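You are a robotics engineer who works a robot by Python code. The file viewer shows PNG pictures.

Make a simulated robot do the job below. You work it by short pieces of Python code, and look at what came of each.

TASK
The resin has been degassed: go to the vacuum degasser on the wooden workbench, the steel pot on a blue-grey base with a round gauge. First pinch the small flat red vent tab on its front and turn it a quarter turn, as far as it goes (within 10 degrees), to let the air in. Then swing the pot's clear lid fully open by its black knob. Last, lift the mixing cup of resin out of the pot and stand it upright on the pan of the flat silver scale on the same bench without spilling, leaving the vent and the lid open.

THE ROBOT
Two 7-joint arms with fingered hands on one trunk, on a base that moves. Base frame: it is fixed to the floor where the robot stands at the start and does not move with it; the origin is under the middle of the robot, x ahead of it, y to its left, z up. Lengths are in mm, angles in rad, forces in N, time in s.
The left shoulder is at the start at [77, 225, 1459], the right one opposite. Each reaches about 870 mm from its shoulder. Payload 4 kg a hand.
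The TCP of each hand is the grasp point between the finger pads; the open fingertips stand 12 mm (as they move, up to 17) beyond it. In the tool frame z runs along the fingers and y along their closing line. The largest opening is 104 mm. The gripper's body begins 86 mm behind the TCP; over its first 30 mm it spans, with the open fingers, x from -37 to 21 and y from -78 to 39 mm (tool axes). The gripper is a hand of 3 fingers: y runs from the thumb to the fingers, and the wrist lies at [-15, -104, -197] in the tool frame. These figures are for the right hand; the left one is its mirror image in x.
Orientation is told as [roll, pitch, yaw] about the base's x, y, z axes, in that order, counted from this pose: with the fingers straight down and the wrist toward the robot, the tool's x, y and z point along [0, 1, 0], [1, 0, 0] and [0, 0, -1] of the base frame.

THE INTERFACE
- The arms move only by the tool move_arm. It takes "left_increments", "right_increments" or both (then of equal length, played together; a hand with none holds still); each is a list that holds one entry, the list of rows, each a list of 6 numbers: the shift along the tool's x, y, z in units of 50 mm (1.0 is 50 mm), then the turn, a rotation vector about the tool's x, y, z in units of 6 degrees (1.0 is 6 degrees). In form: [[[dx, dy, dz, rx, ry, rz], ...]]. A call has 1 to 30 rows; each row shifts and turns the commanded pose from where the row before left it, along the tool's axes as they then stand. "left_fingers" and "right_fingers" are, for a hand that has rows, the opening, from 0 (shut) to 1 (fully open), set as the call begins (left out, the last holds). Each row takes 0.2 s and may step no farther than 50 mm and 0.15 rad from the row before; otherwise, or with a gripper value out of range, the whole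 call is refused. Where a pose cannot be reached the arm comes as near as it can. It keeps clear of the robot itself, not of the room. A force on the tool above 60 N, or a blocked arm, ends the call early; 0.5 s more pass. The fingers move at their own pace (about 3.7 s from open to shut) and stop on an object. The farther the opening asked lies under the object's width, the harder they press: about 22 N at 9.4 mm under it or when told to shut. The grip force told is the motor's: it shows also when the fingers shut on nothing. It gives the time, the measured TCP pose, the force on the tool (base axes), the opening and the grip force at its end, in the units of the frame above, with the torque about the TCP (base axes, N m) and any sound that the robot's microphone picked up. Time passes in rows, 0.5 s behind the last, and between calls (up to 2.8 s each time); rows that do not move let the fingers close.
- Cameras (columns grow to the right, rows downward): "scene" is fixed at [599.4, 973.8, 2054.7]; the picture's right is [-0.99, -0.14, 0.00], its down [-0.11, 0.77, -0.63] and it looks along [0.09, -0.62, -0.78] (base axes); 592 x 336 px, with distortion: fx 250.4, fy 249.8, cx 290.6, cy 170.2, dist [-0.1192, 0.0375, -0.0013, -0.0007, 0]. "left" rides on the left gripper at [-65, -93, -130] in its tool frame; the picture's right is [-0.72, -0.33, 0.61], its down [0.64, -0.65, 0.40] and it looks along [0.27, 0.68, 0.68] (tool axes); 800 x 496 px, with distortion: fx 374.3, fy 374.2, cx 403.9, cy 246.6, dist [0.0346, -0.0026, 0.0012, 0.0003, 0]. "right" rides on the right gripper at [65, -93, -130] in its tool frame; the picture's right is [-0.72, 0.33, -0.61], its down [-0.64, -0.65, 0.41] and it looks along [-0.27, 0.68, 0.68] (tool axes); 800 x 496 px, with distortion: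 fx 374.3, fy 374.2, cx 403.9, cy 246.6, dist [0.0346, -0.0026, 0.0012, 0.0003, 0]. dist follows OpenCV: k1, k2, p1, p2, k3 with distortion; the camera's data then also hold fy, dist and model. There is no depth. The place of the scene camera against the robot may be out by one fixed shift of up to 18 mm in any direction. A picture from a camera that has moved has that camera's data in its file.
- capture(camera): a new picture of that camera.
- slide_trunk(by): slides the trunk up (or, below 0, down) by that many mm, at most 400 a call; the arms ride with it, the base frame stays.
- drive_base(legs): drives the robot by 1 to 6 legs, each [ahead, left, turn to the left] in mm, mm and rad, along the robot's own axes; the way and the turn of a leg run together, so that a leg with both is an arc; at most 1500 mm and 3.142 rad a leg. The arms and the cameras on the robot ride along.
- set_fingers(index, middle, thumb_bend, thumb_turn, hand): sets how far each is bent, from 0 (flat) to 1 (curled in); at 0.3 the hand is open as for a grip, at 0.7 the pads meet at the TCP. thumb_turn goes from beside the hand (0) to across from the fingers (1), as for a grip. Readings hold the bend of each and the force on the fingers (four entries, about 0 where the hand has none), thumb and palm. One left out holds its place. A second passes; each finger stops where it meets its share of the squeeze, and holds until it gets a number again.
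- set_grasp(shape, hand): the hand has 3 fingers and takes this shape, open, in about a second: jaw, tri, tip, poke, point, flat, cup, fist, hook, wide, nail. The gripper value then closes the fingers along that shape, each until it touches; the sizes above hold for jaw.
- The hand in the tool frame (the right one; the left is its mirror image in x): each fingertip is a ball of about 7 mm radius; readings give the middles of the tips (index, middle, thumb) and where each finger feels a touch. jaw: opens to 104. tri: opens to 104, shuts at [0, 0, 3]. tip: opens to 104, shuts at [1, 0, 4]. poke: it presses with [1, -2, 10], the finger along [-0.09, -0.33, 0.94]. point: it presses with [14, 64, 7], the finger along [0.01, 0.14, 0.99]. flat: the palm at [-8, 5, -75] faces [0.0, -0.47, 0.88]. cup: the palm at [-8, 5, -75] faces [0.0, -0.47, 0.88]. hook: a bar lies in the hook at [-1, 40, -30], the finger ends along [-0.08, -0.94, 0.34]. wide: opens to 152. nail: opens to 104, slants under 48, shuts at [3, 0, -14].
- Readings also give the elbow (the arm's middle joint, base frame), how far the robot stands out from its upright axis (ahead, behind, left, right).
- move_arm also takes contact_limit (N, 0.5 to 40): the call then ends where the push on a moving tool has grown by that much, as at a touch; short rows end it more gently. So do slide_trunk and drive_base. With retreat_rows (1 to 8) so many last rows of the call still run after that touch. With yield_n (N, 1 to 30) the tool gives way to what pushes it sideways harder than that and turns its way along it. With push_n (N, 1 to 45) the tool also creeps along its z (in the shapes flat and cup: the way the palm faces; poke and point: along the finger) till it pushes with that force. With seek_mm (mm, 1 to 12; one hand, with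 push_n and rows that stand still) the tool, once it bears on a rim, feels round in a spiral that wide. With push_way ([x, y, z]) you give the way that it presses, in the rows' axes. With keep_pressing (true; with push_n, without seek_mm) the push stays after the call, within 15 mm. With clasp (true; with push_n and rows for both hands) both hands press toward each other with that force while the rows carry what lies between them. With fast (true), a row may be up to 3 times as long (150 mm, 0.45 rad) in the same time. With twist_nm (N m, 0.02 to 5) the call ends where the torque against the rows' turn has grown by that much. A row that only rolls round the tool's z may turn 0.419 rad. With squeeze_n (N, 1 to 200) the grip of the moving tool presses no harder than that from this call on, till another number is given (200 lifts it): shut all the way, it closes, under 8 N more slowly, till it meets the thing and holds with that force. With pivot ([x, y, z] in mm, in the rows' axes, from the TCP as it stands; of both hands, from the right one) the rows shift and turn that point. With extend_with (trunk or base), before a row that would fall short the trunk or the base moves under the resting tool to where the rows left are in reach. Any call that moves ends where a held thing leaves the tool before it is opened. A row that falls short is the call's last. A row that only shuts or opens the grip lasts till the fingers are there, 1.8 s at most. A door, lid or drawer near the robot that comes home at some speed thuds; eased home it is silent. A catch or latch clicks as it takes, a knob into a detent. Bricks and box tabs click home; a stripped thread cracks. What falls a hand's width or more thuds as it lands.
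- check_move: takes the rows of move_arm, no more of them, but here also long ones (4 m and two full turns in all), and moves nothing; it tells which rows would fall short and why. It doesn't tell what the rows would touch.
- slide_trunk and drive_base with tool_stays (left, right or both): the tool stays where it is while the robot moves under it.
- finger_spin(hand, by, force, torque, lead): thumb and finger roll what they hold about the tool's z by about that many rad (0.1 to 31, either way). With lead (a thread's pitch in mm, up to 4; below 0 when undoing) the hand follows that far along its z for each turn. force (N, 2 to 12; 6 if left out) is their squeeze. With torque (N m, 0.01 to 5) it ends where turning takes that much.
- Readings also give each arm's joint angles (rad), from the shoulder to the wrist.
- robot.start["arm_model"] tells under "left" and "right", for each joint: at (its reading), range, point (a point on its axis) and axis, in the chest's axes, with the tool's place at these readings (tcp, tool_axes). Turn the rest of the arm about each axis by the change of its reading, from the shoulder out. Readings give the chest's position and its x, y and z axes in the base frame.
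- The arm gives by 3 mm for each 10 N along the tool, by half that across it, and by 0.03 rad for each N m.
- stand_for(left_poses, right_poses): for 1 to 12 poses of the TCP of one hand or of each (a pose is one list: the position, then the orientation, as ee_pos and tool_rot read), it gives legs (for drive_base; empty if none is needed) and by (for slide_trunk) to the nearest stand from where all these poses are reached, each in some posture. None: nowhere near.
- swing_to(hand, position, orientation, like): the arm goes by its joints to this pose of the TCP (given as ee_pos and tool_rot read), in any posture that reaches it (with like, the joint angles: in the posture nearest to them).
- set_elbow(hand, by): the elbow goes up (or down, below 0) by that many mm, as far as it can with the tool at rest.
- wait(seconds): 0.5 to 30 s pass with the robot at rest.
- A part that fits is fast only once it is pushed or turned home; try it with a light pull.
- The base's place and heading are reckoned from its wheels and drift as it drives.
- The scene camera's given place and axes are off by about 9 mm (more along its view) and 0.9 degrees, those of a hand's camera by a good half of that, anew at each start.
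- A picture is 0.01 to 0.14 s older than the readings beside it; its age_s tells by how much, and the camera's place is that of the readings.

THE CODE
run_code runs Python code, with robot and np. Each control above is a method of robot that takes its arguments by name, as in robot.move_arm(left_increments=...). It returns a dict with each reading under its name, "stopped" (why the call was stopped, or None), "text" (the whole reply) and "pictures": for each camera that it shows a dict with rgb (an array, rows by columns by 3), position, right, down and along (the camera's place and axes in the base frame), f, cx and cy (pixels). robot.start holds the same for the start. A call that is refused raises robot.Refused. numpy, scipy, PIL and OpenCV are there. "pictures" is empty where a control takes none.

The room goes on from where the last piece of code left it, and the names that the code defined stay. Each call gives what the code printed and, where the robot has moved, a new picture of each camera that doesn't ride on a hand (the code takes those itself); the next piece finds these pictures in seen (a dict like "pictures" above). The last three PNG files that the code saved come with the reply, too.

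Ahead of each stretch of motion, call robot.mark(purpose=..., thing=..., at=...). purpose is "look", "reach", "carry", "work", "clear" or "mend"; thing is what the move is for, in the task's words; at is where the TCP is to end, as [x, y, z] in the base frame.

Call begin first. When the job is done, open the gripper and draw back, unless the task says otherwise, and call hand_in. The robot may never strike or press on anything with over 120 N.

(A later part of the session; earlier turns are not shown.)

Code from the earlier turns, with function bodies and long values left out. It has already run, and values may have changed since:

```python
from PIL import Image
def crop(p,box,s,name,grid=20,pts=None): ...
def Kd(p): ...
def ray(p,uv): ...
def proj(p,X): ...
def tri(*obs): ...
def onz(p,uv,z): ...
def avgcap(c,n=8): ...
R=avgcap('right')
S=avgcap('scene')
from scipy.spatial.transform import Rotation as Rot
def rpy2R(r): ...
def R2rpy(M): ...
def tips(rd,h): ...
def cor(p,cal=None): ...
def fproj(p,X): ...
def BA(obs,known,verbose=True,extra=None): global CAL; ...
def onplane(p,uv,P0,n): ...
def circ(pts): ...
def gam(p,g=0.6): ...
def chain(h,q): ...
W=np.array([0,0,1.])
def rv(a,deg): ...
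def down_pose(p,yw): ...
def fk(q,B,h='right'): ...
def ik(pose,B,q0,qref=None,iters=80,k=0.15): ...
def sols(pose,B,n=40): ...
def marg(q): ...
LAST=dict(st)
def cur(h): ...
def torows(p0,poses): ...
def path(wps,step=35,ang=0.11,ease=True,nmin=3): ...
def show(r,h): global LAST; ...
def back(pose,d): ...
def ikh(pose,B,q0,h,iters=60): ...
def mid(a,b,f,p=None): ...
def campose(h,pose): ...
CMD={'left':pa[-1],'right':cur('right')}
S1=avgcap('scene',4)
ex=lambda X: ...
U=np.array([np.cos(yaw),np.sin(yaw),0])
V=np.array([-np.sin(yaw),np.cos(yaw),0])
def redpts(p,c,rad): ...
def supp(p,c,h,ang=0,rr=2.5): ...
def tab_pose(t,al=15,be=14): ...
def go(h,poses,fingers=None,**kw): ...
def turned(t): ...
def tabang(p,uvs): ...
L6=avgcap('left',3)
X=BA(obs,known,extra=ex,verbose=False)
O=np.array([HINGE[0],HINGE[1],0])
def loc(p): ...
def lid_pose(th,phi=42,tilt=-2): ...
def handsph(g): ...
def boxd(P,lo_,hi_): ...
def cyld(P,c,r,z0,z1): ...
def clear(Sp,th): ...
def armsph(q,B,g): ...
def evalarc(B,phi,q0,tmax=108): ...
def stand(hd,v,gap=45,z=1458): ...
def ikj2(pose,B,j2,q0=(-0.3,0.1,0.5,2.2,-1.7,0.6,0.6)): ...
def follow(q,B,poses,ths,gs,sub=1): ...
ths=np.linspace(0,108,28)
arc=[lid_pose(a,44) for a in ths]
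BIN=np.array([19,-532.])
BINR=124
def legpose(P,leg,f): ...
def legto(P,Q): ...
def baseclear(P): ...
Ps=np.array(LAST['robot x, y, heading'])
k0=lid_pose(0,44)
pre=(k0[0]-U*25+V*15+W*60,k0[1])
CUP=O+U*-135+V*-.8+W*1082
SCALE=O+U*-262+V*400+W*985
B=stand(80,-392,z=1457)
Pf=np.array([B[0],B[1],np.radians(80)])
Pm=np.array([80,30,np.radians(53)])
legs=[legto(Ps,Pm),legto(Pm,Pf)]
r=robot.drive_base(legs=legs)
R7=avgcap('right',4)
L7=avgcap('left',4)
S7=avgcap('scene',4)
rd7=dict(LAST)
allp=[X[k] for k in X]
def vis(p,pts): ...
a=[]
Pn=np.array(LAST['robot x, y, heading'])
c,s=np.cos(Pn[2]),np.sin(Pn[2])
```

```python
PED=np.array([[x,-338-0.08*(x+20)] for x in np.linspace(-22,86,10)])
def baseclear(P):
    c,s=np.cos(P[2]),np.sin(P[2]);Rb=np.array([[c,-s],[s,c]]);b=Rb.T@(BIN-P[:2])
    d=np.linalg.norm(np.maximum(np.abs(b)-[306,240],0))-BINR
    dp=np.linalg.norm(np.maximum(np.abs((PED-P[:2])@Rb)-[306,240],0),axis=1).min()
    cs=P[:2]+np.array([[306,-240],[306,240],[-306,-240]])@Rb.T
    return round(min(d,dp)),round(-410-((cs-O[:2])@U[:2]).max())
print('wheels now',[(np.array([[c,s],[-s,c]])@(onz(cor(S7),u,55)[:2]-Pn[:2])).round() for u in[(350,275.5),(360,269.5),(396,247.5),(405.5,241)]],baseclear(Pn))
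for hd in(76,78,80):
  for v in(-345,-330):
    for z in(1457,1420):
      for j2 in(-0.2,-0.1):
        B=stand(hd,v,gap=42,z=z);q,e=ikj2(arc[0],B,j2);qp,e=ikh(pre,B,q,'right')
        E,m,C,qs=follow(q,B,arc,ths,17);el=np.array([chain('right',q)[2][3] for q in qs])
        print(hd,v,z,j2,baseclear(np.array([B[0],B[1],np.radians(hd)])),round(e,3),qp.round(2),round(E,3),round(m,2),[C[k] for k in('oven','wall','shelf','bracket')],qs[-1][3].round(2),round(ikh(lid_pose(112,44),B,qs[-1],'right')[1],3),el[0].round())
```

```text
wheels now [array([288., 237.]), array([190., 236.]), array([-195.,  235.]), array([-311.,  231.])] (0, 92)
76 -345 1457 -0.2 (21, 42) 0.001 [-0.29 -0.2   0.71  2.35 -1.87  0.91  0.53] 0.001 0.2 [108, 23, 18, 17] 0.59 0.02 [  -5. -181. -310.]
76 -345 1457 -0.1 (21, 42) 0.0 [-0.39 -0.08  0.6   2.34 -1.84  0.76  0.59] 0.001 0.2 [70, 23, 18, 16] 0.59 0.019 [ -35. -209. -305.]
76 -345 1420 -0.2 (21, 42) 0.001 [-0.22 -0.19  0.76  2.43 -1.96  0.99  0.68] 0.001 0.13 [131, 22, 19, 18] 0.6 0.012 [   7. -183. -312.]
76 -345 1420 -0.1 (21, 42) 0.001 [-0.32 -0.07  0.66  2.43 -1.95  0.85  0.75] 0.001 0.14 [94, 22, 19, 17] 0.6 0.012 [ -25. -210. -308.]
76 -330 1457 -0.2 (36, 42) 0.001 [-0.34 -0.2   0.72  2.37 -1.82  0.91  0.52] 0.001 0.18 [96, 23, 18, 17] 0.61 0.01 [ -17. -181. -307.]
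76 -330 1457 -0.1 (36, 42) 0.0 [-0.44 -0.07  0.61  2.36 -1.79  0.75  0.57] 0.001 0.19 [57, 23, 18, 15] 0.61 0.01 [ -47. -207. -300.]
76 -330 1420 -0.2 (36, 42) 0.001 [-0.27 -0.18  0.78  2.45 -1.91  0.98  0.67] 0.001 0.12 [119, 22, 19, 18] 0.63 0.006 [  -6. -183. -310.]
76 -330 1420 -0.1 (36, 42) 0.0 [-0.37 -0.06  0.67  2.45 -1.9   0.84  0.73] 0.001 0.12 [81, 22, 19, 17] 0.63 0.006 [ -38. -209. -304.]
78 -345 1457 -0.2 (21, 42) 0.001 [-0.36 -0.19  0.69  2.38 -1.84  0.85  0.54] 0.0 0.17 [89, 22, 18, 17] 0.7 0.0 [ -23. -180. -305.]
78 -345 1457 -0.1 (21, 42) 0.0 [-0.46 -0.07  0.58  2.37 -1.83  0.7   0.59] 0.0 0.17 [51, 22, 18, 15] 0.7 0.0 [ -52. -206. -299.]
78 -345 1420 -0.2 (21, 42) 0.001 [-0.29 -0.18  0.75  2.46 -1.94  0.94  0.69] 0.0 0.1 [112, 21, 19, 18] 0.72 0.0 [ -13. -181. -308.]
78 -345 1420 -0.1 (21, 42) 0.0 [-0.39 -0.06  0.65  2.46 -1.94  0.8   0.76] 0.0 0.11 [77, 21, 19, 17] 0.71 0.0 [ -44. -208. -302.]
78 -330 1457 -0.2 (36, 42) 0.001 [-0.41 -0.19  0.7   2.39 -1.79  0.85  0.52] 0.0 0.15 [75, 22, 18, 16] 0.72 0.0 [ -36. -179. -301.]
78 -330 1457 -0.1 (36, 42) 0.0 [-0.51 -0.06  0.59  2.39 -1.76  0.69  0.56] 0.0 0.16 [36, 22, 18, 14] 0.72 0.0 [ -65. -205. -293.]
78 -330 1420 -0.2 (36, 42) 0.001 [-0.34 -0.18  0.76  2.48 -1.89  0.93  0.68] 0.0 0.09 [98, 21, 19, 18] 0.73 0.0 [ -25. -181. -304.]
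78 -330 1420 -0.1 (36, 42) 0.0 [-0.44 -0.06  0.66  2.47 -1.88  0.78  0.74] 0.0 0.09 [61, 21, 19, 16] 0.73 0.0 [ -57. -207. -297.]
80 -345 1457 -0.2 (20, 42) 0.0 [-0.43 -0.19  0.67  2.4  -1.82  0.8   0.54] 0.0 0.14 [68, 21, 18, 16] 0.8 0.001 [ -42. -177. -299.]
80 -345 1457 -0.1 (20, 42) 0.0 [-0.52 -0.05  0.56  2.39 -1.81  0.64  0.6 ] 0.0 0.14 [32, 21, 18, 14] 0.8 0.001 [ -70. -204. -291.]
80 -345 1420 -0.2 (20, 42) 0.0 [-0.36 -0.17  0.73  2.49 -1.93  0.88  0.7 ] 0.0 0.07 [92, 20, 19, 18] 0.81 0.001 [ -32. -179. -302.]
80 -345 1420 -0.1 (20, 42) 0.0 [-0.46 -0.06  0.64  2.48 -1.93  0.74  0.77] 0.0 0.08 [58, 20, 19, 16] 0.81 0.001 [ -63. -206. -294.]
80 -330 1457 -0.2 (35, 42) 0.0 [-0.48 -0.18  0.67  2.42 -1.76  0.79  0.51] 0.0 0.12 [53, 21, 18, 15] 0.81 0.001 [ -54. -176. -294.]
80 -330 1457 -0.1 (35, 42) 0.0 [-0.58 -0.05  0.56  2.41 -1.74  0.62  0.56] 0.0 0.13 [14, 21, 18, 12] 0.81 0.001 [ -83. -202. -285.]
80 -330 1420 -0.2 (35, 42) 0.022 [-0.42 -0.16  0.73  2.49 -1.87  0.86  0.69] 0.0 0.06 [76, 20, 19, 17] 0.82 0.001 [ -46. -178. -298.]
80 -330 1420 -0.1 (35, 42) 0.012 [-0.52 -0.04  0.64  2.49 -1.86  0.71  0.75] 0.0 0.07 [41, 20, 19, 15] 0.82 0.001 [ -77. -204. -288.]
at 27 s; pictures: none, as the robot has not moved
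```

```python
B=stand(76.5,-332,gap=42,z=1457);Pf=np.array([B[0],B[1],np.radians(B[2])])
W_=[Pn,np.array([55,88,np.radians(37)]),np.array([135,88,np.radians(62)]),Pf]
legs=[legto(a,b) for a,b in zip(W_[:-1],W_[1:])]
cl=[[baseclear(legpose(P_,l,f)) for f in np.linspace(0,1,9)] for P_,l in zip(W_,legs)]
print(B,np.round(legs,2));[print(c) for c in cl]
assert min(min(min(c) for c in cc) for cc in cl[1:])>=30
robot.mark(purpose="mend",thing="way of the base round the bin's pedal, to the lid's black knob",at=[float(v) for v in k0[0]])
r=robot.drive_base(legs=legs);show(r,'right')
R8=avgcap('right',4);L8=avgcap('left',4);S8=avgcap('scene',4);rd8=dict(LAST)
crop(cor(R8),(0,0,800,496),2,'a.png',50,pts=vis(R8,allp))
crop(cor(L8),(0,0,800,496),2,'b.png',50,pts=vis(L8,allp))
crop(cor(S8),(200,0,520,336),4,'c.png',20,pts=list(tips(rd8,'left'))+list(tips(rd8,'right')))
```

```text
(np.float64(207.78312943603976), np.float64(-25.734172345160346), 76.5, 1457) [[  46.11   64.65    0.03]
 [  52.37  -61.32    0.44]
 [ -80.79 -108.65    0.25]]
[(0, 92), (5, 92), (12, 93), (19, 94), (26, 95), (33, 96), (40, 97), (47, 98), (55, 99)]
[(55, 99), (44, 91), (41, 84), (40, 78), (41, 74), (48, 70), (67, 68), (85, 66), (101, 66)]
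[(101, 66), (95, 64), (89, 61), (82, 58), (74, 55), (65, 52), (56, 49), (45, 45), (34, 42)]
stopped: None t 30.9
  right_ee_pos: [306.1, 336.0, 1605.3]
  right_tool_rot: [0.002, 0.002, 1.327]
  right_contact_force: [-0.5, -0.4, 0.5]
  right_torque: [0.0, 0.04, 0.0]
  right_finger_gap: 103.6
  right_gripper_force: 0.1
  right_shape: jaw
  right_bend: [0.3, 0.3, 0.3, 0.97]
  right_finger forces: [0.0, 0.1, 0.0, 0.0, 0.0, 0.1]
  right_fingertips: [[6.8, 58.4, 3.2], [-10.5, 58.6, 4.6], [0.5, -59.1, 1.2]]
  right_joint angles: [2.414, 1.026, -1.274, 1.95, -1.218, 1.669, -1.653]
  right_elbow: [592.8, 136.3, 1738.7]
  trunk travel left (down, up): [-872.0, 68.0]
  robot x, y, heading: [207.6, -24.7, 1.329]
  stands out: [507.0, 330.0, 508.0, 402.0]
  chest position: [207.9, -23.3, 1455.2]
  chest axes: [[0.2412, 0.9705, -0.0016], [-0.9705, 0.2412, 0.0021], [0.0025, 0.001, 1.0]]
  stops so far: 1
at 31 s; pictures: scene, a.png, b.png, c.png
```

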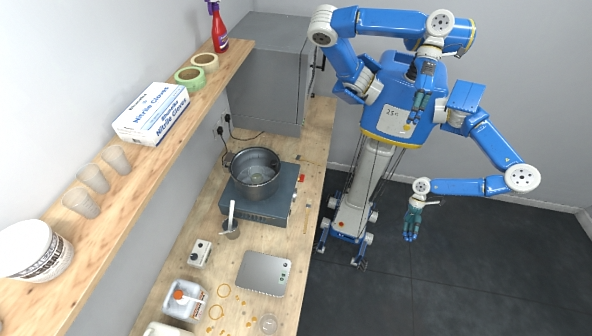

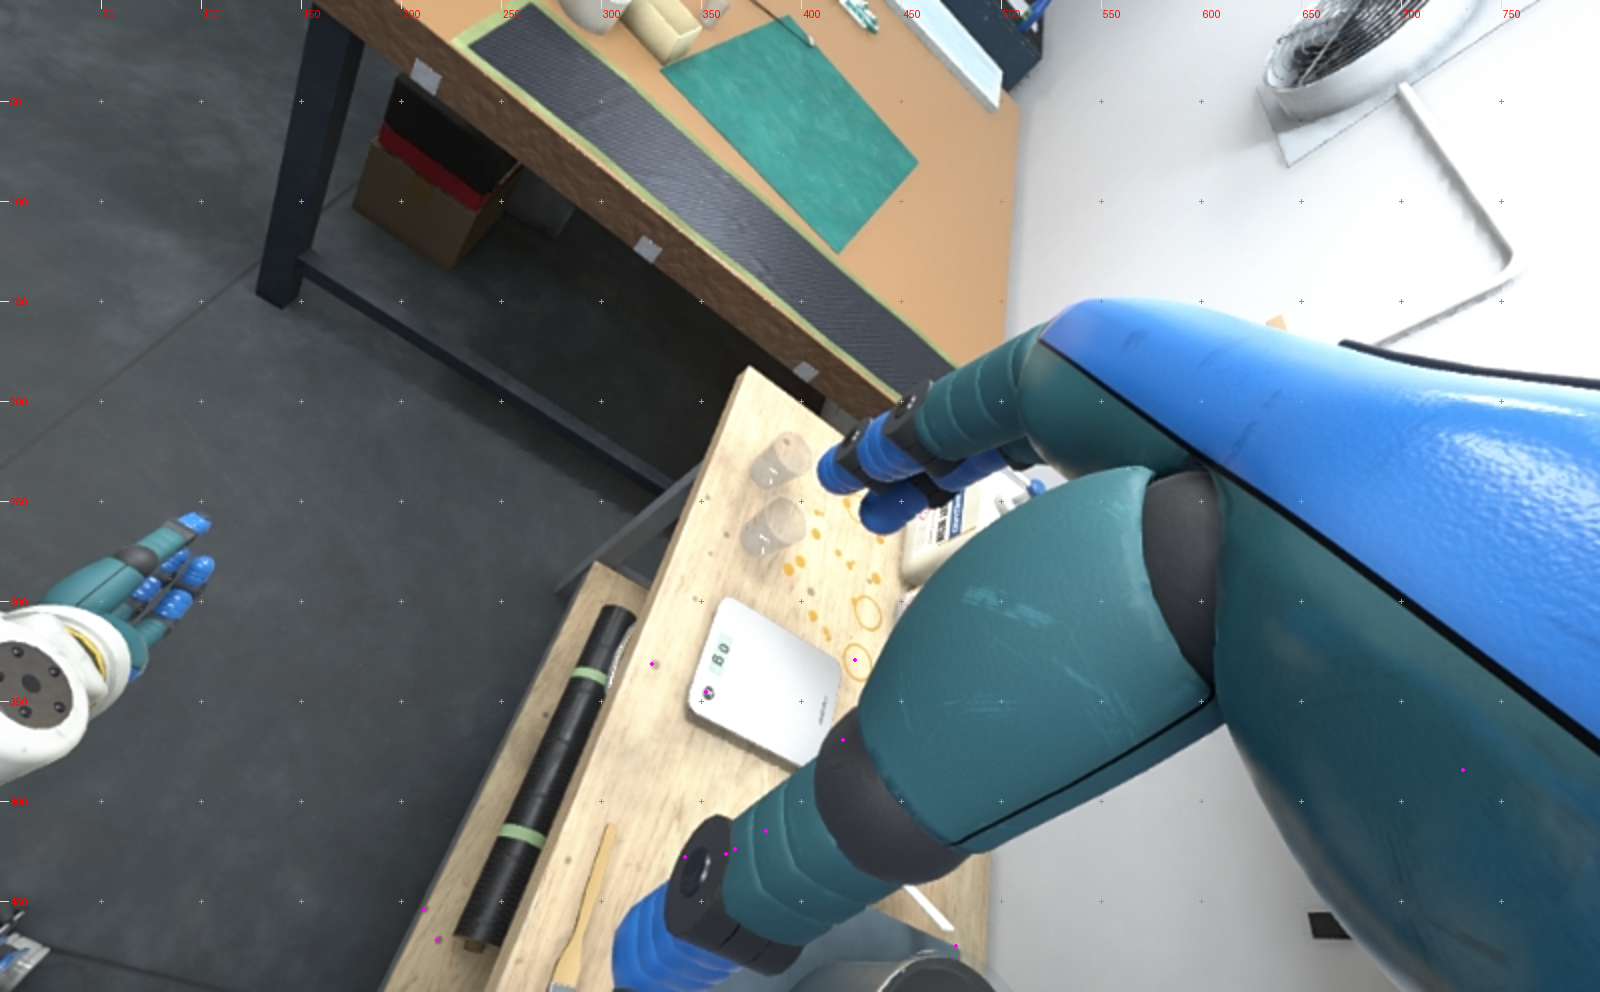

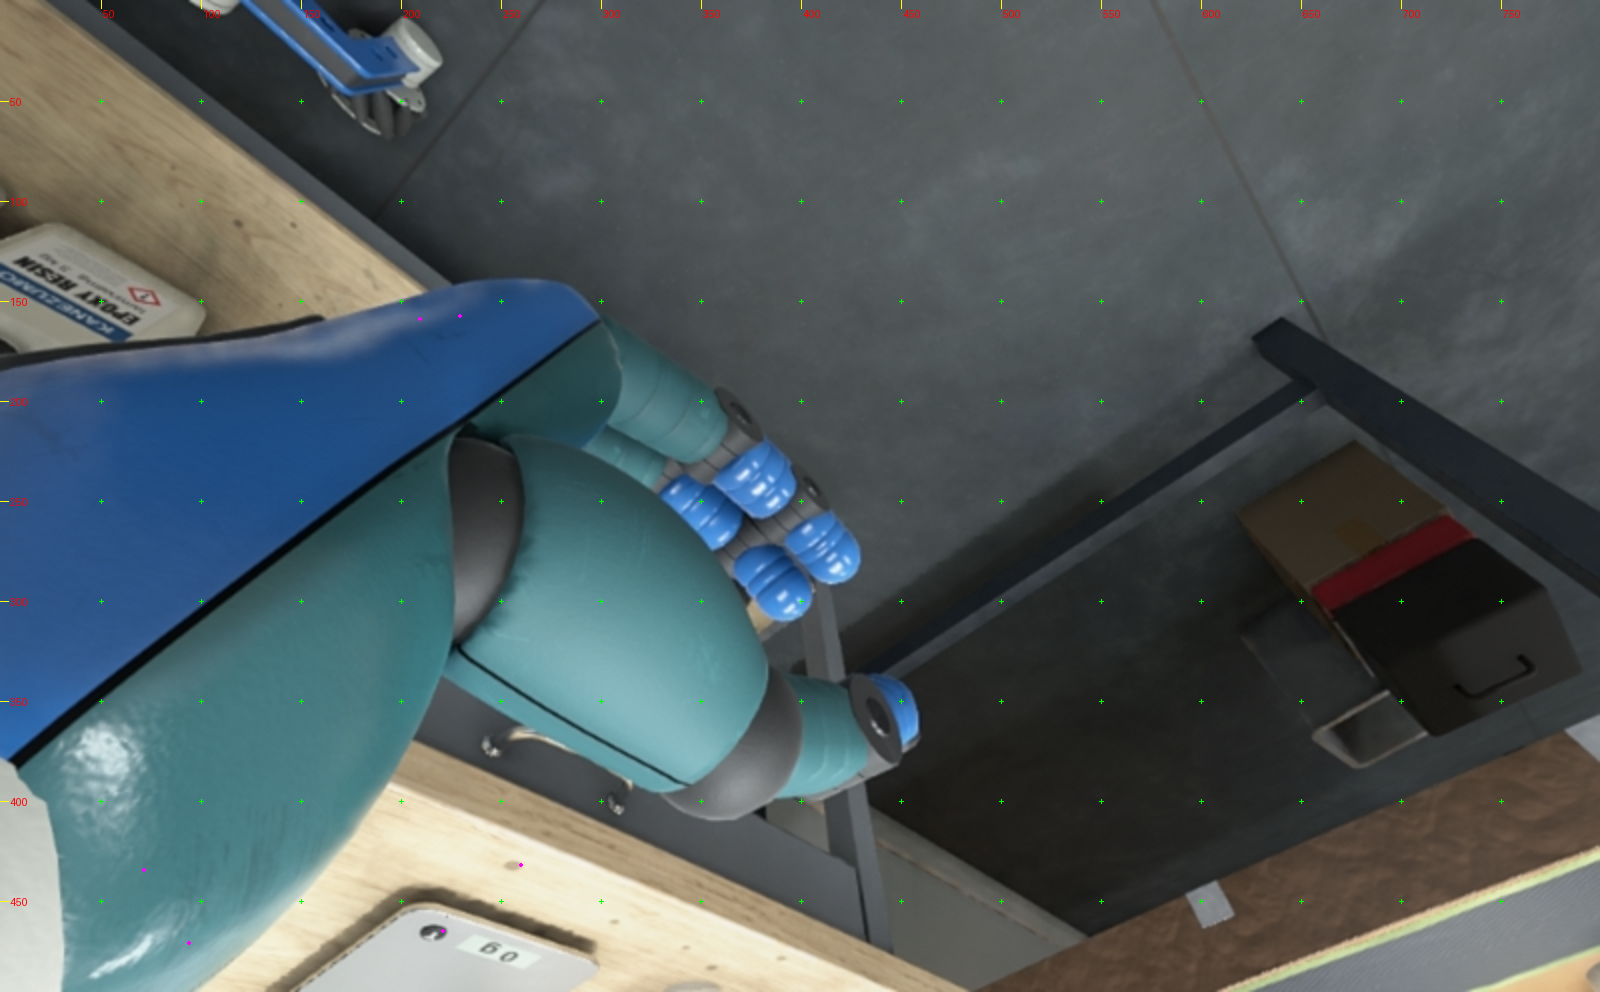

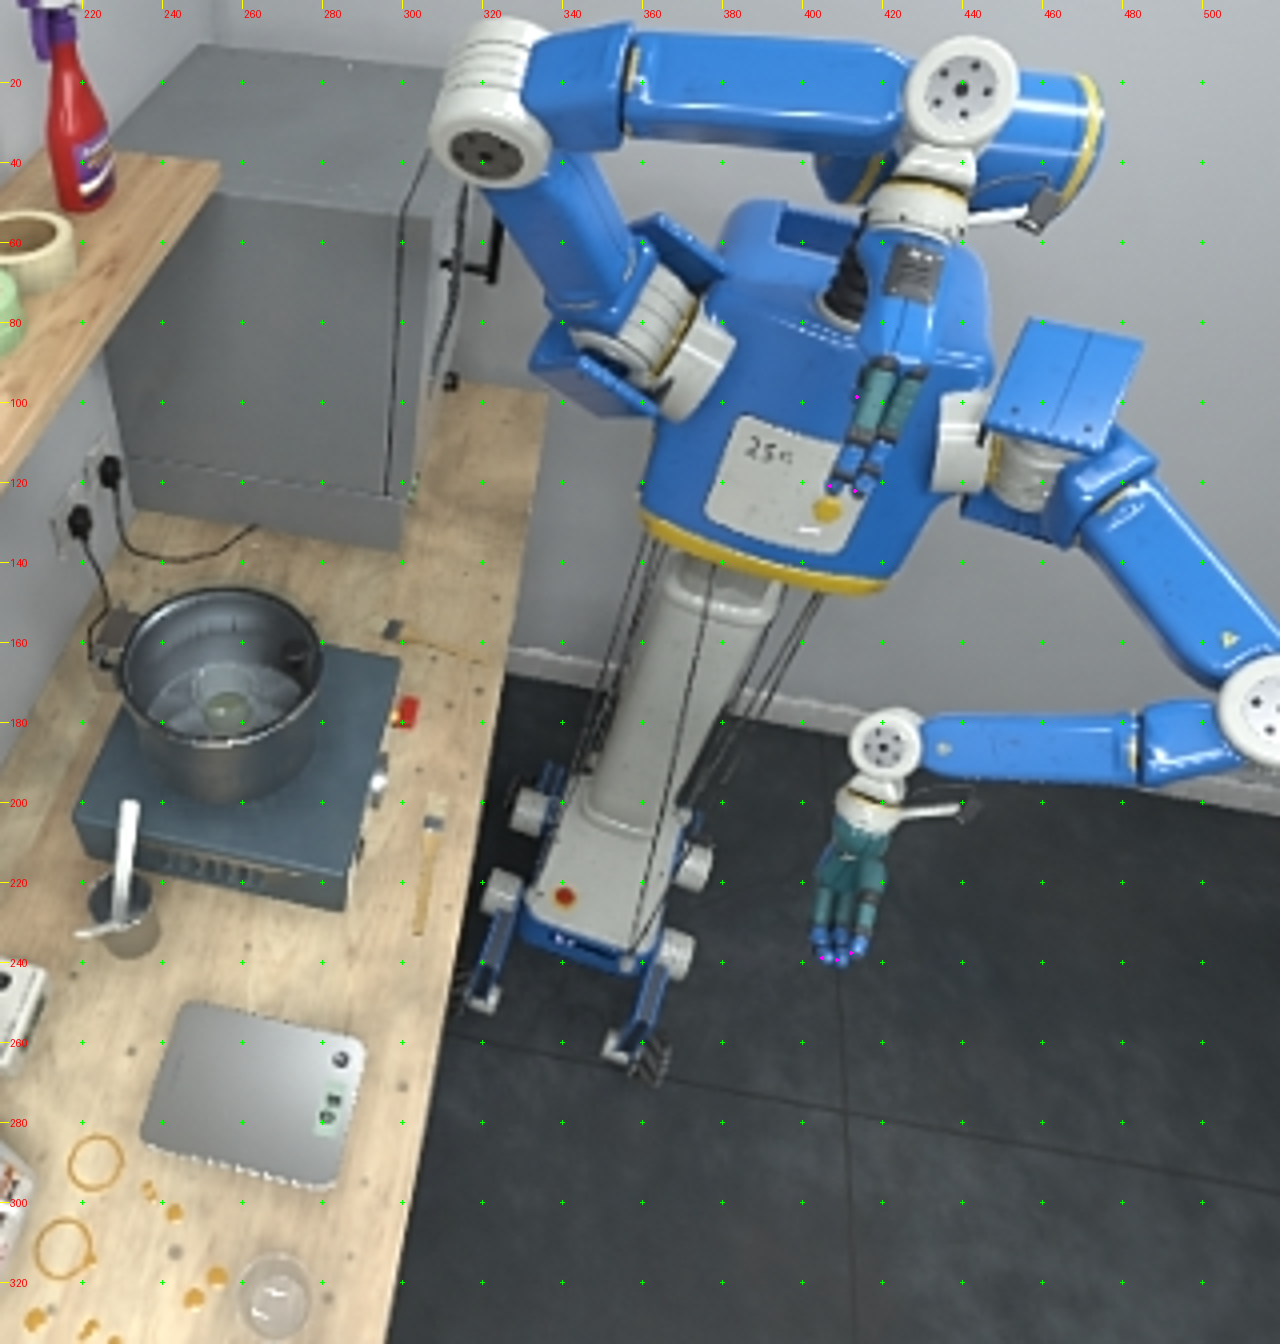

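```python
def curB():
    c=LAST['chest position'];return (c[0],c[1],np.degrees(LAST['robot x, y, heading'][2]),c[2])
B=curB();qs_=np.array(LAST['right_joint angles']);print(fk(qs_,B)[0],LAST['right_ee_pos'])
pre=(k0[0]-U*30+V*15+W*65,k0[1])
q0,e=ikj2(arc[0],B,-0.16);qp,e=ikh(pre,B,q0,'right');print(qp.round(2),e)
E,m,C,qs=follow(q0,B,arc,ths,17);print(E,m,C)
a,b=fk(qs_,B)[0],pre[0]
for f in np.linspace(0,1,16):
    q=qs_*(1-f)+qp*f;p,M,ps,ax=fk(q,B);C=clear(armsph(q,B,50),0);k=min(C,key=C.get)
    print(round(f,2),loc(p),loc(ps[3]),k,round(C[k]),'dev',round(np.linalg.norm(np.cross(p-a,b-a))/np.linalg.norm(b-a)),'local',chain('right',q)[0].round())
```

```text
[ 307.10932902  331.83373397 1606.03573925] [306.1, 336.0, 1605.3]
[-0.4  -0.15  0.65  2.4  -1.83  0.84  0.57] 1.3638478472580408e-06
0.0005799714940867332 0.17357218305298128 {'wall': 22, 'shelf': 18, 'oven': 78, 'bracket': 16, 'pot': 19, 'base': 85, 'beaker': 178, 'sticks': 211, 'bench': 187, 'lid': 4, 'knob': 0}
0.0 [-666.3   32.5 1606. ] [-360.6 -141.  1736.9] oven 259 dev 0 local [369. -11. 151.]
0.07 [-704.1   38.7 1567.3] [-364.4  -94.6 1706.2] oven 259 dev 54 local [369.  27. 112.]
0.13 [-740.1   35.7 1536.5] [-366.5  -53.7 1665.2] oven 259 dev 101 local [360.  62.  81.]
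0.2 [-772.1   26.9 1517.6] [-367.6  -20.8 1615.1] oven 258 dev 136 local [346.  92.  62.]
0.27 [-797.2   17.5 1512.3] [-368.3    2.1 1557.9] oven 257 dev 157 local [333. 116.  57.]
0.33 [-812.4   12.7 1519.6] [-369.6   13.5 1495.8] oven 256 dev 162 local [326. 130.  64.]
0.4 [-814.3   17.2 1536. ] [-372.3   12.6 1431.5] knob 209 dev 151 local [330. 132.  81.]
0.47 [-800.4   33.4 1555.2] [-377.2   -0.9 1367.7] knob 159 dev 126 local [348. 121. 100.]
0.53 [-768.8   60.6 1569.7] [-385.1  -26.6 1307.2] knob 124 dev 98 local [380.  94. 115.]
0.6 [-719.4   95.  1572.2] [-396.7  -63.4 1252.7] lid 107 dev 86 local [422.  51. 117.]
0.67 [-653.8  129.4 1556.8] [-412.3 -109.5 1206.5] lid 117 dev 103 local [466.  -8. 102.]
0.73 [-575.6  155.  1520.8] [-432.3 -162.9 1170.7] base 131 dev 127 local [504. -81.  66.]
0.8 [-490.   162.4 1465.5] [-456.5 -220.7 1146.7] base 136 dev 138 local [ 525. -165.   10.]
0.87 [-403.5  143.5 1396.4] [-484.9 -280.2 1135.4] knob 111 dev 124 local [ 520. -253.  -59.]
0.93 [-323.2   93.8 1322.2] [-516.9 -338.2 1137.1] lid 53 dev 78 local [ 484. -340. -133.]
1.0 [-255.4   12.9 1254. ] [-551.8 -391.7 1151.2] knob 51 dev 0 local [ 415. -420. -201.]
at 31 s; pictures: none, as the robot has not moved
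```

```python
robot.mark(purpose="reach",thing="black knob of the clear lid",at=[float(v) for v in k0[0]])
r=robot.swing_to(hand='right',position=[float(v) for v in pre[0]],orientation=[float(v) for v in R2rpy(pre[1])],like=[float(v) for v in qp]);show(r,'right')
CMD['right']=pre;print(cur('right')[0]-pre[0],np.degrees(Rot.from_matrix(cur('right')[1]@pre[1].T).as_rotvec()))
R9=avgcap('right',4);S9=avgcap('scene',4);rd9=dict(LAST)
crop(cor(R9),(0,0,800,496),2,'a.png',50,pts=vis(R9,allp))
crop(cor(S9),(200,80,380,240),6,'c.png',20,pts=list(tips(rd9,'right')))
```

```text
stopped: stopped (right hand): the arm was blocked (forearm on something outside); the commanded pose is now the measured one t 36.2
  right_ee_pos: [628.3, 397.0, 1296.0]
  right_tool_rot: [-1.817, 0.121, 2.619]
  right_contact_force: [-1.8, 1.2, -1.1]
  right_torque: [0.12, -0.02, -0.1]
  right_finger_gap: 103.7
  right_gripper_force: 0.1
  right_shape: jaw
  right_bend: [0.3, 0.3, 0.3, 0.97]
  right_finger forces: [0.0, 0.0, 0.0, 0.1, 0.0, 0.0]
  right_fingertips: [[6.8, 58.4, 3.2], [-10.5, 58.6, 4.6], [0.5, -59.1, 1.2]]
  right_joint angles: [-0.449, 0.815, 0.061, 2.332, -1.314, 0.026, 0.288]
  right_elbow: [638.7, -161.2, 1255.0]
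  the right forearm leant on something, up to 85 N
  trunk travel left (down, up): [-872.0, 68.0]
  robot x, y, heading: [205.5, -20.8, 1.325]
  stands out: [538.0, 327.0, 509.0, 534.0]
  chest position: [211.6, -3.4, 1456.4]
  chest axes: [[0.2403, 0.9706, -0.0153], [-0.9707, 0.2404, 0.0016], [0.0052, 0.0144, 0.9999]]
  hardest press of base, trunk or arm so far: 73 N
  stops so far: 2
  stopped (right hand): the arm was blocked (forearm on something outside); the commanded pose is now the measured one
[-86.75150916 118.26188542  41.97126469] [  5.00323314 -13.06711699  19.38099965]
at 36 s; hardest press of base, trunk or arm so far: 73 N; pictures: scene, a.png, c.png
```

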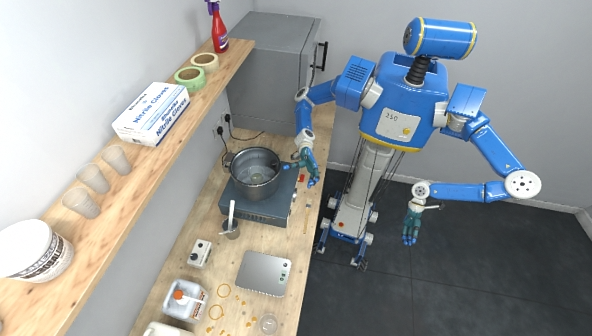

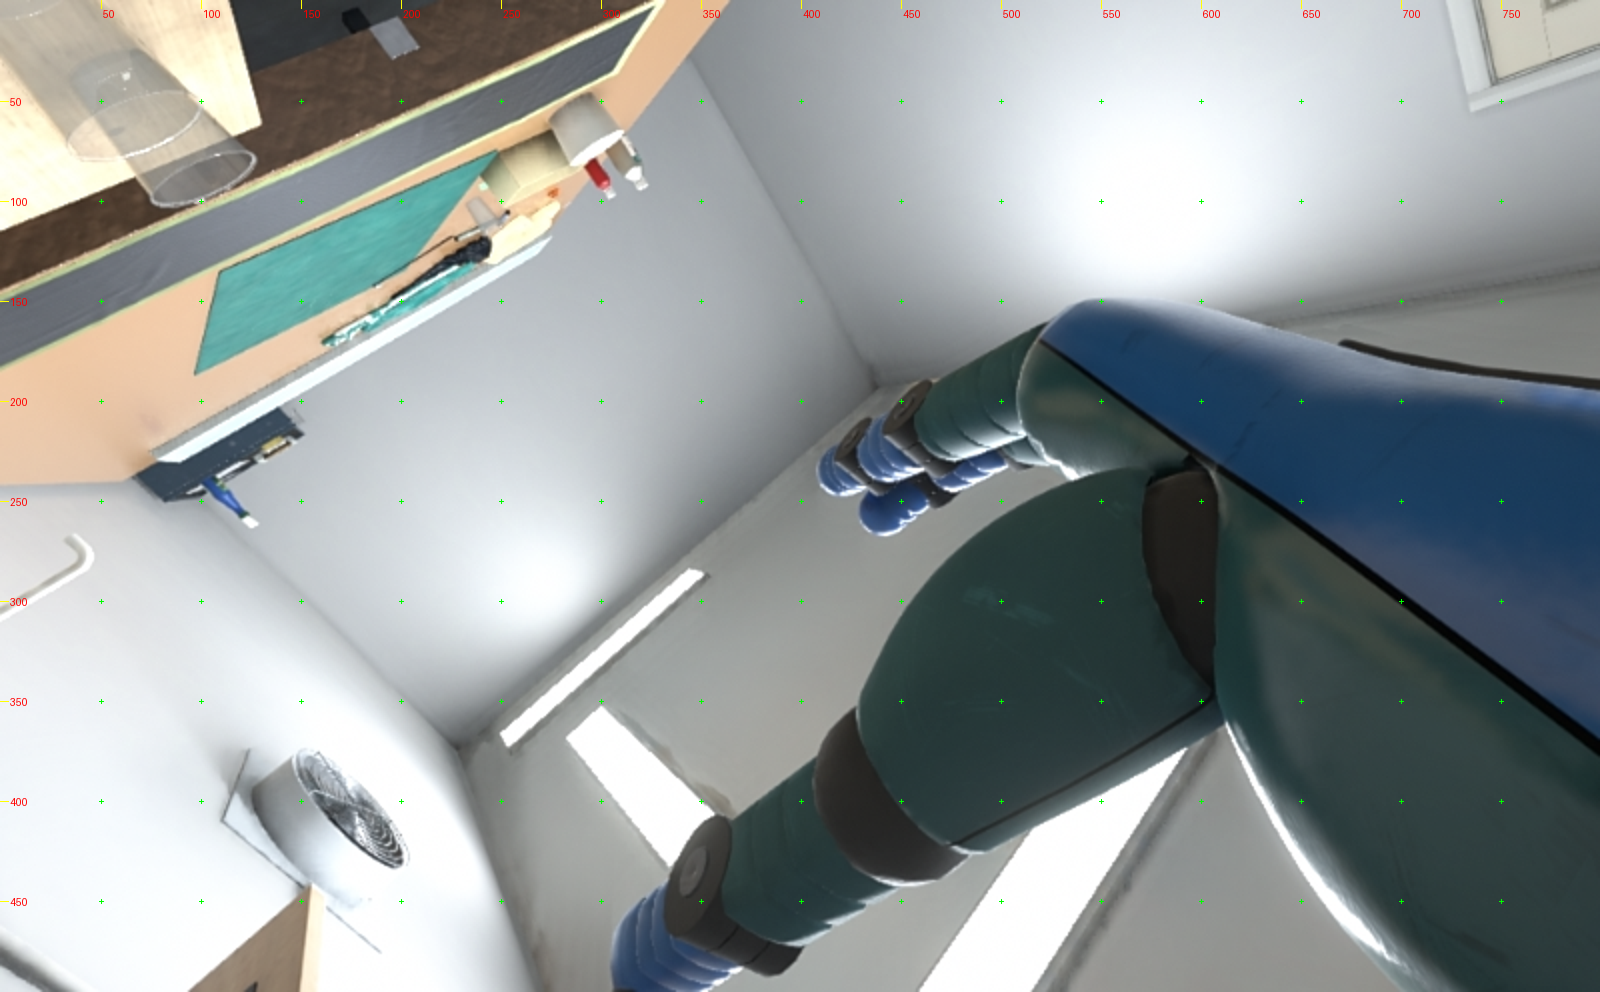

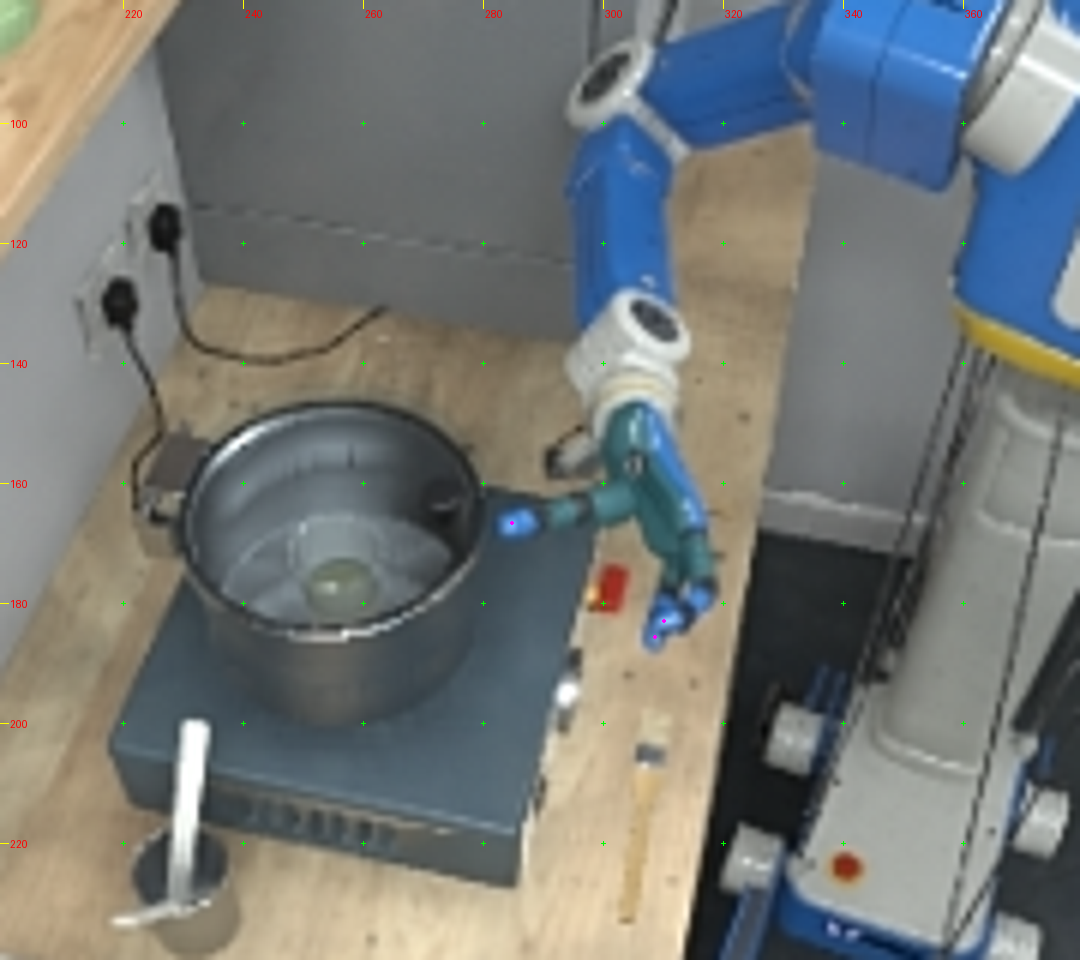

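```python
B=curB();qn=np.array(LAST['right_joint angles']);pn=fk(qn,B)[:2];print(loc(LAST['right_elbow']),loc(fk(qn,B)[2][3]),clear(armsph(qn,B,52),0))
q=qn
for j2 in np.arange(0.8,-0.3,-0.1):
    q,e=ikj2(pn,B,j2,q);print(q.round(2),round(e,3),loc(fk(q,B)[2][3]),chain('right',q)[2][3].round(),round(clear(armsph(q,B,52),0)['oven']))
a=[]
for p in(S,S9):
    crop(p,(215,0,345,150),6,'t.png',10);a.append(np.array(Image.open('t.png')))
Image.fromarray(np.hstack(a)).save('a.png')
```

```text
[-295.5 -431.8 1255. ] [-289.6 -418.1 1254.1] {'wall': 414.6197040335397, 'shelf': 305.5104692873148, 'oven': 2.3702058643384305, 'bracket': 353.7342270389542, 'pot': 62.317978231469766, 'base': 184.95364471873518, 'beaker': 230.9376606439136, 'sticks': 279.99903452023165, 'bench': 293.1330226583359, 'lid': 47.09279703102483, 'knob': 48.793101072031746}
[-0.45  0.8   0.07  2.33 -1.36  0.04  0.33] 0.001 [-292.9 -418.4 1250.9] [ -35. -453. -205.] 4
[-0.44  0.7   0.11  2.33 -1.55  0.14  0.47] 0.0 [-315.7 -417.9 1230.1] [ -39. -431. -226.] 20
[-0.43  0.6   0.15  2.33 -1.6   0.24  0.48] 0.0 [-339.7 -414.7 1210.9] [ -39. -406. -245.] 41
[-0.41  0.5   0.18  2.33 -1.63  0.34  0.46] 0.0 [-364.9 -408.9 1193.6] [ -38. -380. -263.] 66
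[-0.39  0.4   0.23  2.34 -1.65  0.44  0.45] 0.0 [-390.9 -400.5 1178.2] [ -34. -353. -278.] 93
[-0.37  0.3   0.27  2.34 -1.68  0.55  0.43] 0.0 [-417.5 -389.3 1165. ] [ -27. -325. -291.] 121
[-0.34  0.2   0.31  2.34 -1.7   0.65  0.4 ] 0.0 [-444.3 -375.5 1154.3] [ -18. -297. -302.] 152
[-0.3   0.1   0.37  2.34 -1.73  0.76  0.38] 0.0 [-471.3 -359.1 1146.2] [  -6. -267. -310.] 183
[-0.26  0.    0.42  2.34 -1.76  0.86  0.36] 0.0 [-498.1 -340.1 1141. ] [   8. -238. -315.] 216
[-0.22 -0.1   0.49  2.35 -1.79  0.97  0.33] 0.0 [-524.4 -318.5 1138.8] [  25. -208. -318.] 247
[-0.16 -0.2   0.56  2.35 -1.82  1.08  0.3 ] 0.0 [-550.1 -294.  1140. ] [  45. -179. -316.] 248
at 36 s; hardest press of base, trunk or arm so far: 73 N; pictures: t.png, a.png
```

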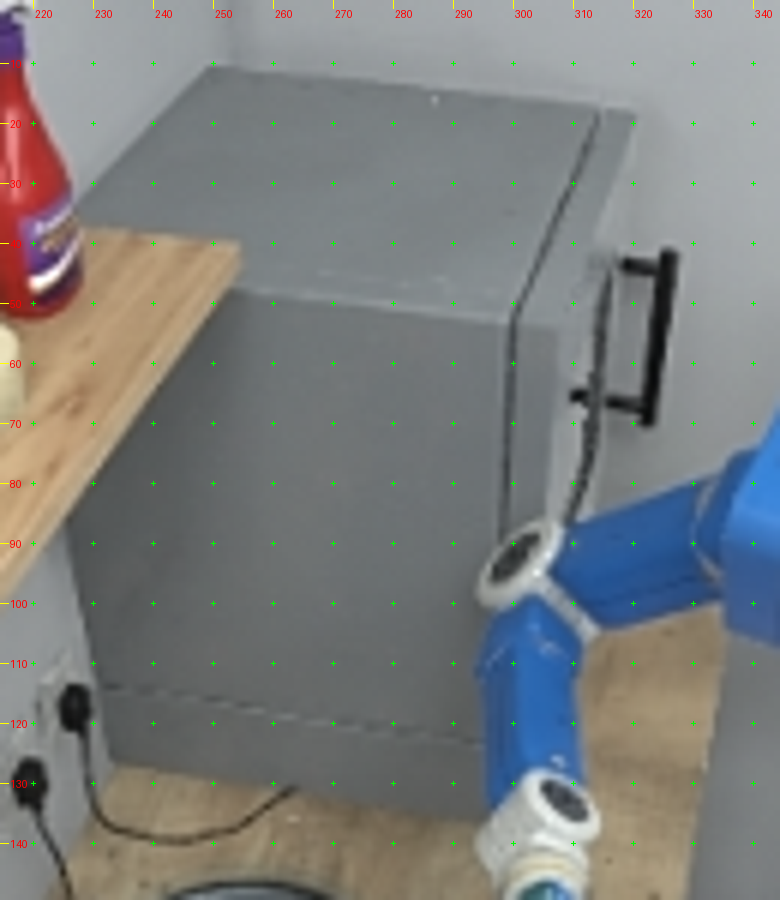

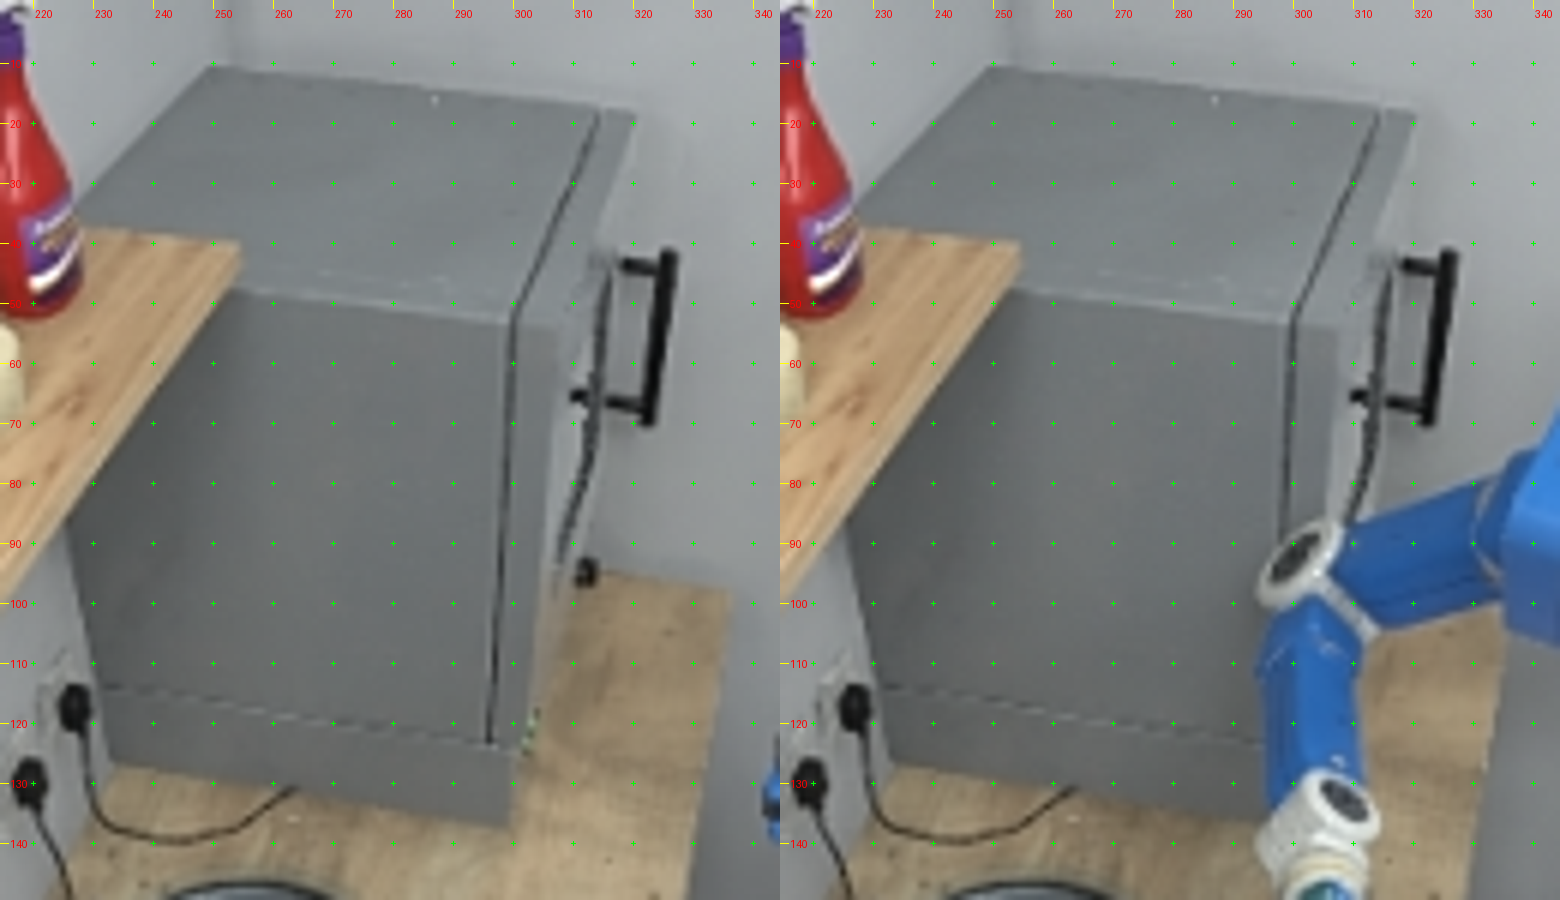

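```python
c=cur('right');CMD['right']=c;d=V*30-U*12
robot.mark(purpose="mend",thing="elbow clear of the oven, on the way to the lid's black knob",at=[float(v) for v in c[0]+d])
r=go('right',[(c[0]+d*f,c[1]) for f in(.3,.7,1)],fingers=0.62)
if r['stopped'] is None:
    r=robot.set_elbow(hand='right',by=-100);show(r,'right')
print(loc(LAST['right_elbow']))
```

```text
stopped: stopped in row 1 (right hand): the arm was blocked (forearm on something outside); the commanded pose is now the measured one t 36.8
  right_ee_pos: [617.0, 393.8, 1311.2]
  right_tool_rot: [-1.855, 0.128, 2.635]
  right_contact_force: [0.2, 0.8, 0.6]
  right_torque: [0.01, 0.01, -0.03]
  right_finger_gap: 73.4
  right_gripper_force: 2.9
  right_shape: jaw
  right_bend: [0.43, 0.41, 0.43, 0.98]
  right_finger forces: [0.0, 0.0, 0.0, 0.1, 0.1, 0.1]
  right_fingertips: [[5.6, 41.8, 3.1], [-10.8, 44.3, 4.0], [-0.5, -44.4, 3.3]]
  right_joint angles: [-0.405, 0.833, 0.044, 2.323, -1.318, 0.023, 0.286]
  right_elbow: [646.4, -153.7, 1254.3]
  right joints allow a turn about the tool's z of: [0.0, 0.0]
  the right forearm leant on something, up to 52 N
  trunk travel left (down, up): [-872.0, 68.0]
  robot x, y, heading: [204.8, -24.3, 1.325]
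  stands out: [531.0, 331.0, 512.0, 537.0]
  chest position: [205.4, -18.8, 1456.4]
  chest axes: [[0.24, 0.9708, -0.0041], [-0.9708, 0.24, -0.0007], [0.0003, 0.0041, 1.0]]
  hardest press of base, trunk or arm so far: 73 N
  stops so far: 3
  stopped in row 1 (right hand): the arm was blocked (forearm on something outside); the commanded pose is now the measured one
  err [ -1.8 -34.1  15.2] [ 1.7 -1.4  1.2]
[-288.5 -423.7 1254.3]
at 37 s; hardest press of base, trunk or arm so far: 73 N; pictures: scene
```

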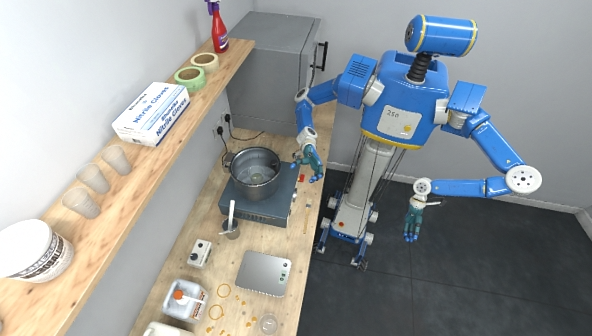

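```python
c=cur('right');CMD['right']=c;d=V*30-U*12
robot.mark(purpose="mend",thing="elbow clear of the oven, on the way to the lid's black knob",at=[float(v) for v in c[0]+d])
r=go('right',[(c[0]+d*f,c[1]) for f in(.5,1)])
if r['stopped'] is None:
    r=robot.set_elbow(hand='right',by=-100);show(r,'right')
print(loc(LAST['right_elbow']))
```

```text
stopped: None t 38.6
  right_ee_pos: [606.3, 423.2, 1311.1]
  right_tool_rot: [-1.857, 0.128, 2.639]
  right_contact_force: [-1.6, -0.3, 1.7]
  right_torque: [0.01, 0.0, 0.03]
  right_finger_gap: 65.2
  right_gripper_force: 0.0
  right_shape: jaw
  right_bend: [0.45, 0.45, 0.45, 0.99]
  right_finger forces: [0.0, 0.1, 0.0, 0.0, 0.0, 0.0]
  right_fingertips: [[5.9, 38.9, 4.1], [-11.2, 39.9, 3.8], [-0.3, -40.5, 3.2]]
  right_joint angles: [-0.248, 1.031, -0.152, 2.278, -1.199, -0.199, 0.253]
  right_elbow: [696.0, -111.2, 1289.6]
  right joints allow a turn about the tool's z of: [0.0, -2.094]
  the right forearm leant on something, up to 7 N
  trunk travel left (down, up): [-872.0, 68.0]
  robot x, y, heading: [205.1, -23.9, 1.325]
  stands out: [558.0, 330.0, 510.0, 579.0]
  chest position: [205.8, -22.4, 1456.6]
  chest axes: [[0.2395, 0.9709, -0.0017], [-0.9709, 0.2395, 0.0004], [0.0008, 0.0015, 1.0]]
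  hardest press of base, trunk or arm so far: 73 N
  stops so far: 3
  err [-1.2 -1.5 -0.1] [ 0.1 -0.1  0.2]
stopped: None t 40.9
  right_ee_pos: [605.8, 423.0, 1311.0]
  right_tool_rot: [-1.856, 0.128, 2.636]
  right_contact_force: [0.4, 0.3, 0.6]
  right_torque: [0.0, 0.01, 0.03]
  right_finger_gap: 65.2
  right_gripper_force: 0.1
  right_shape: jaw
  right_bend: [0.45, 0.45, 0.45, 0.99]
  right_finger forces: [0.0, 0.0, 0.1, 0.0, 0.0, 0.1]
  right_fingertips: [[5.9, 38.9, 4.1], [-11.2, 39.9, 3.8], [-0.3, -40.5, 3.2]]
  right_joint angles: [-0.274, 0.789, -0.024, 2.279, 0.651, -0.084, -1.717]
  right_elbow: [645.9, -115.6, 1233.6]
  right hand out of reach, approached as far as the arm can: row 1
  trunk travel left (down, up): [-872.0, 68.0]
  robot x, y, heading: [205.1, -23.9, 1.325]
  stands out: [557.0, 330.0, 511.0, 530.0]
  chest position: [204.7, -21.9, 1456.5]
  chest axes: [[0.2395, 0.9709, -0.0017], [-0.9709, 0.2395, 0.0003], [0.0007, 0.0016, 1.0]]
  hardest press of base, trunk or arm so far: 73 N
  stops so far: 3
[-292.1 -385.8 1233.6]
at 41 s; hardest press of base, trunk or arm so far: 73 N; pictures: scene
```

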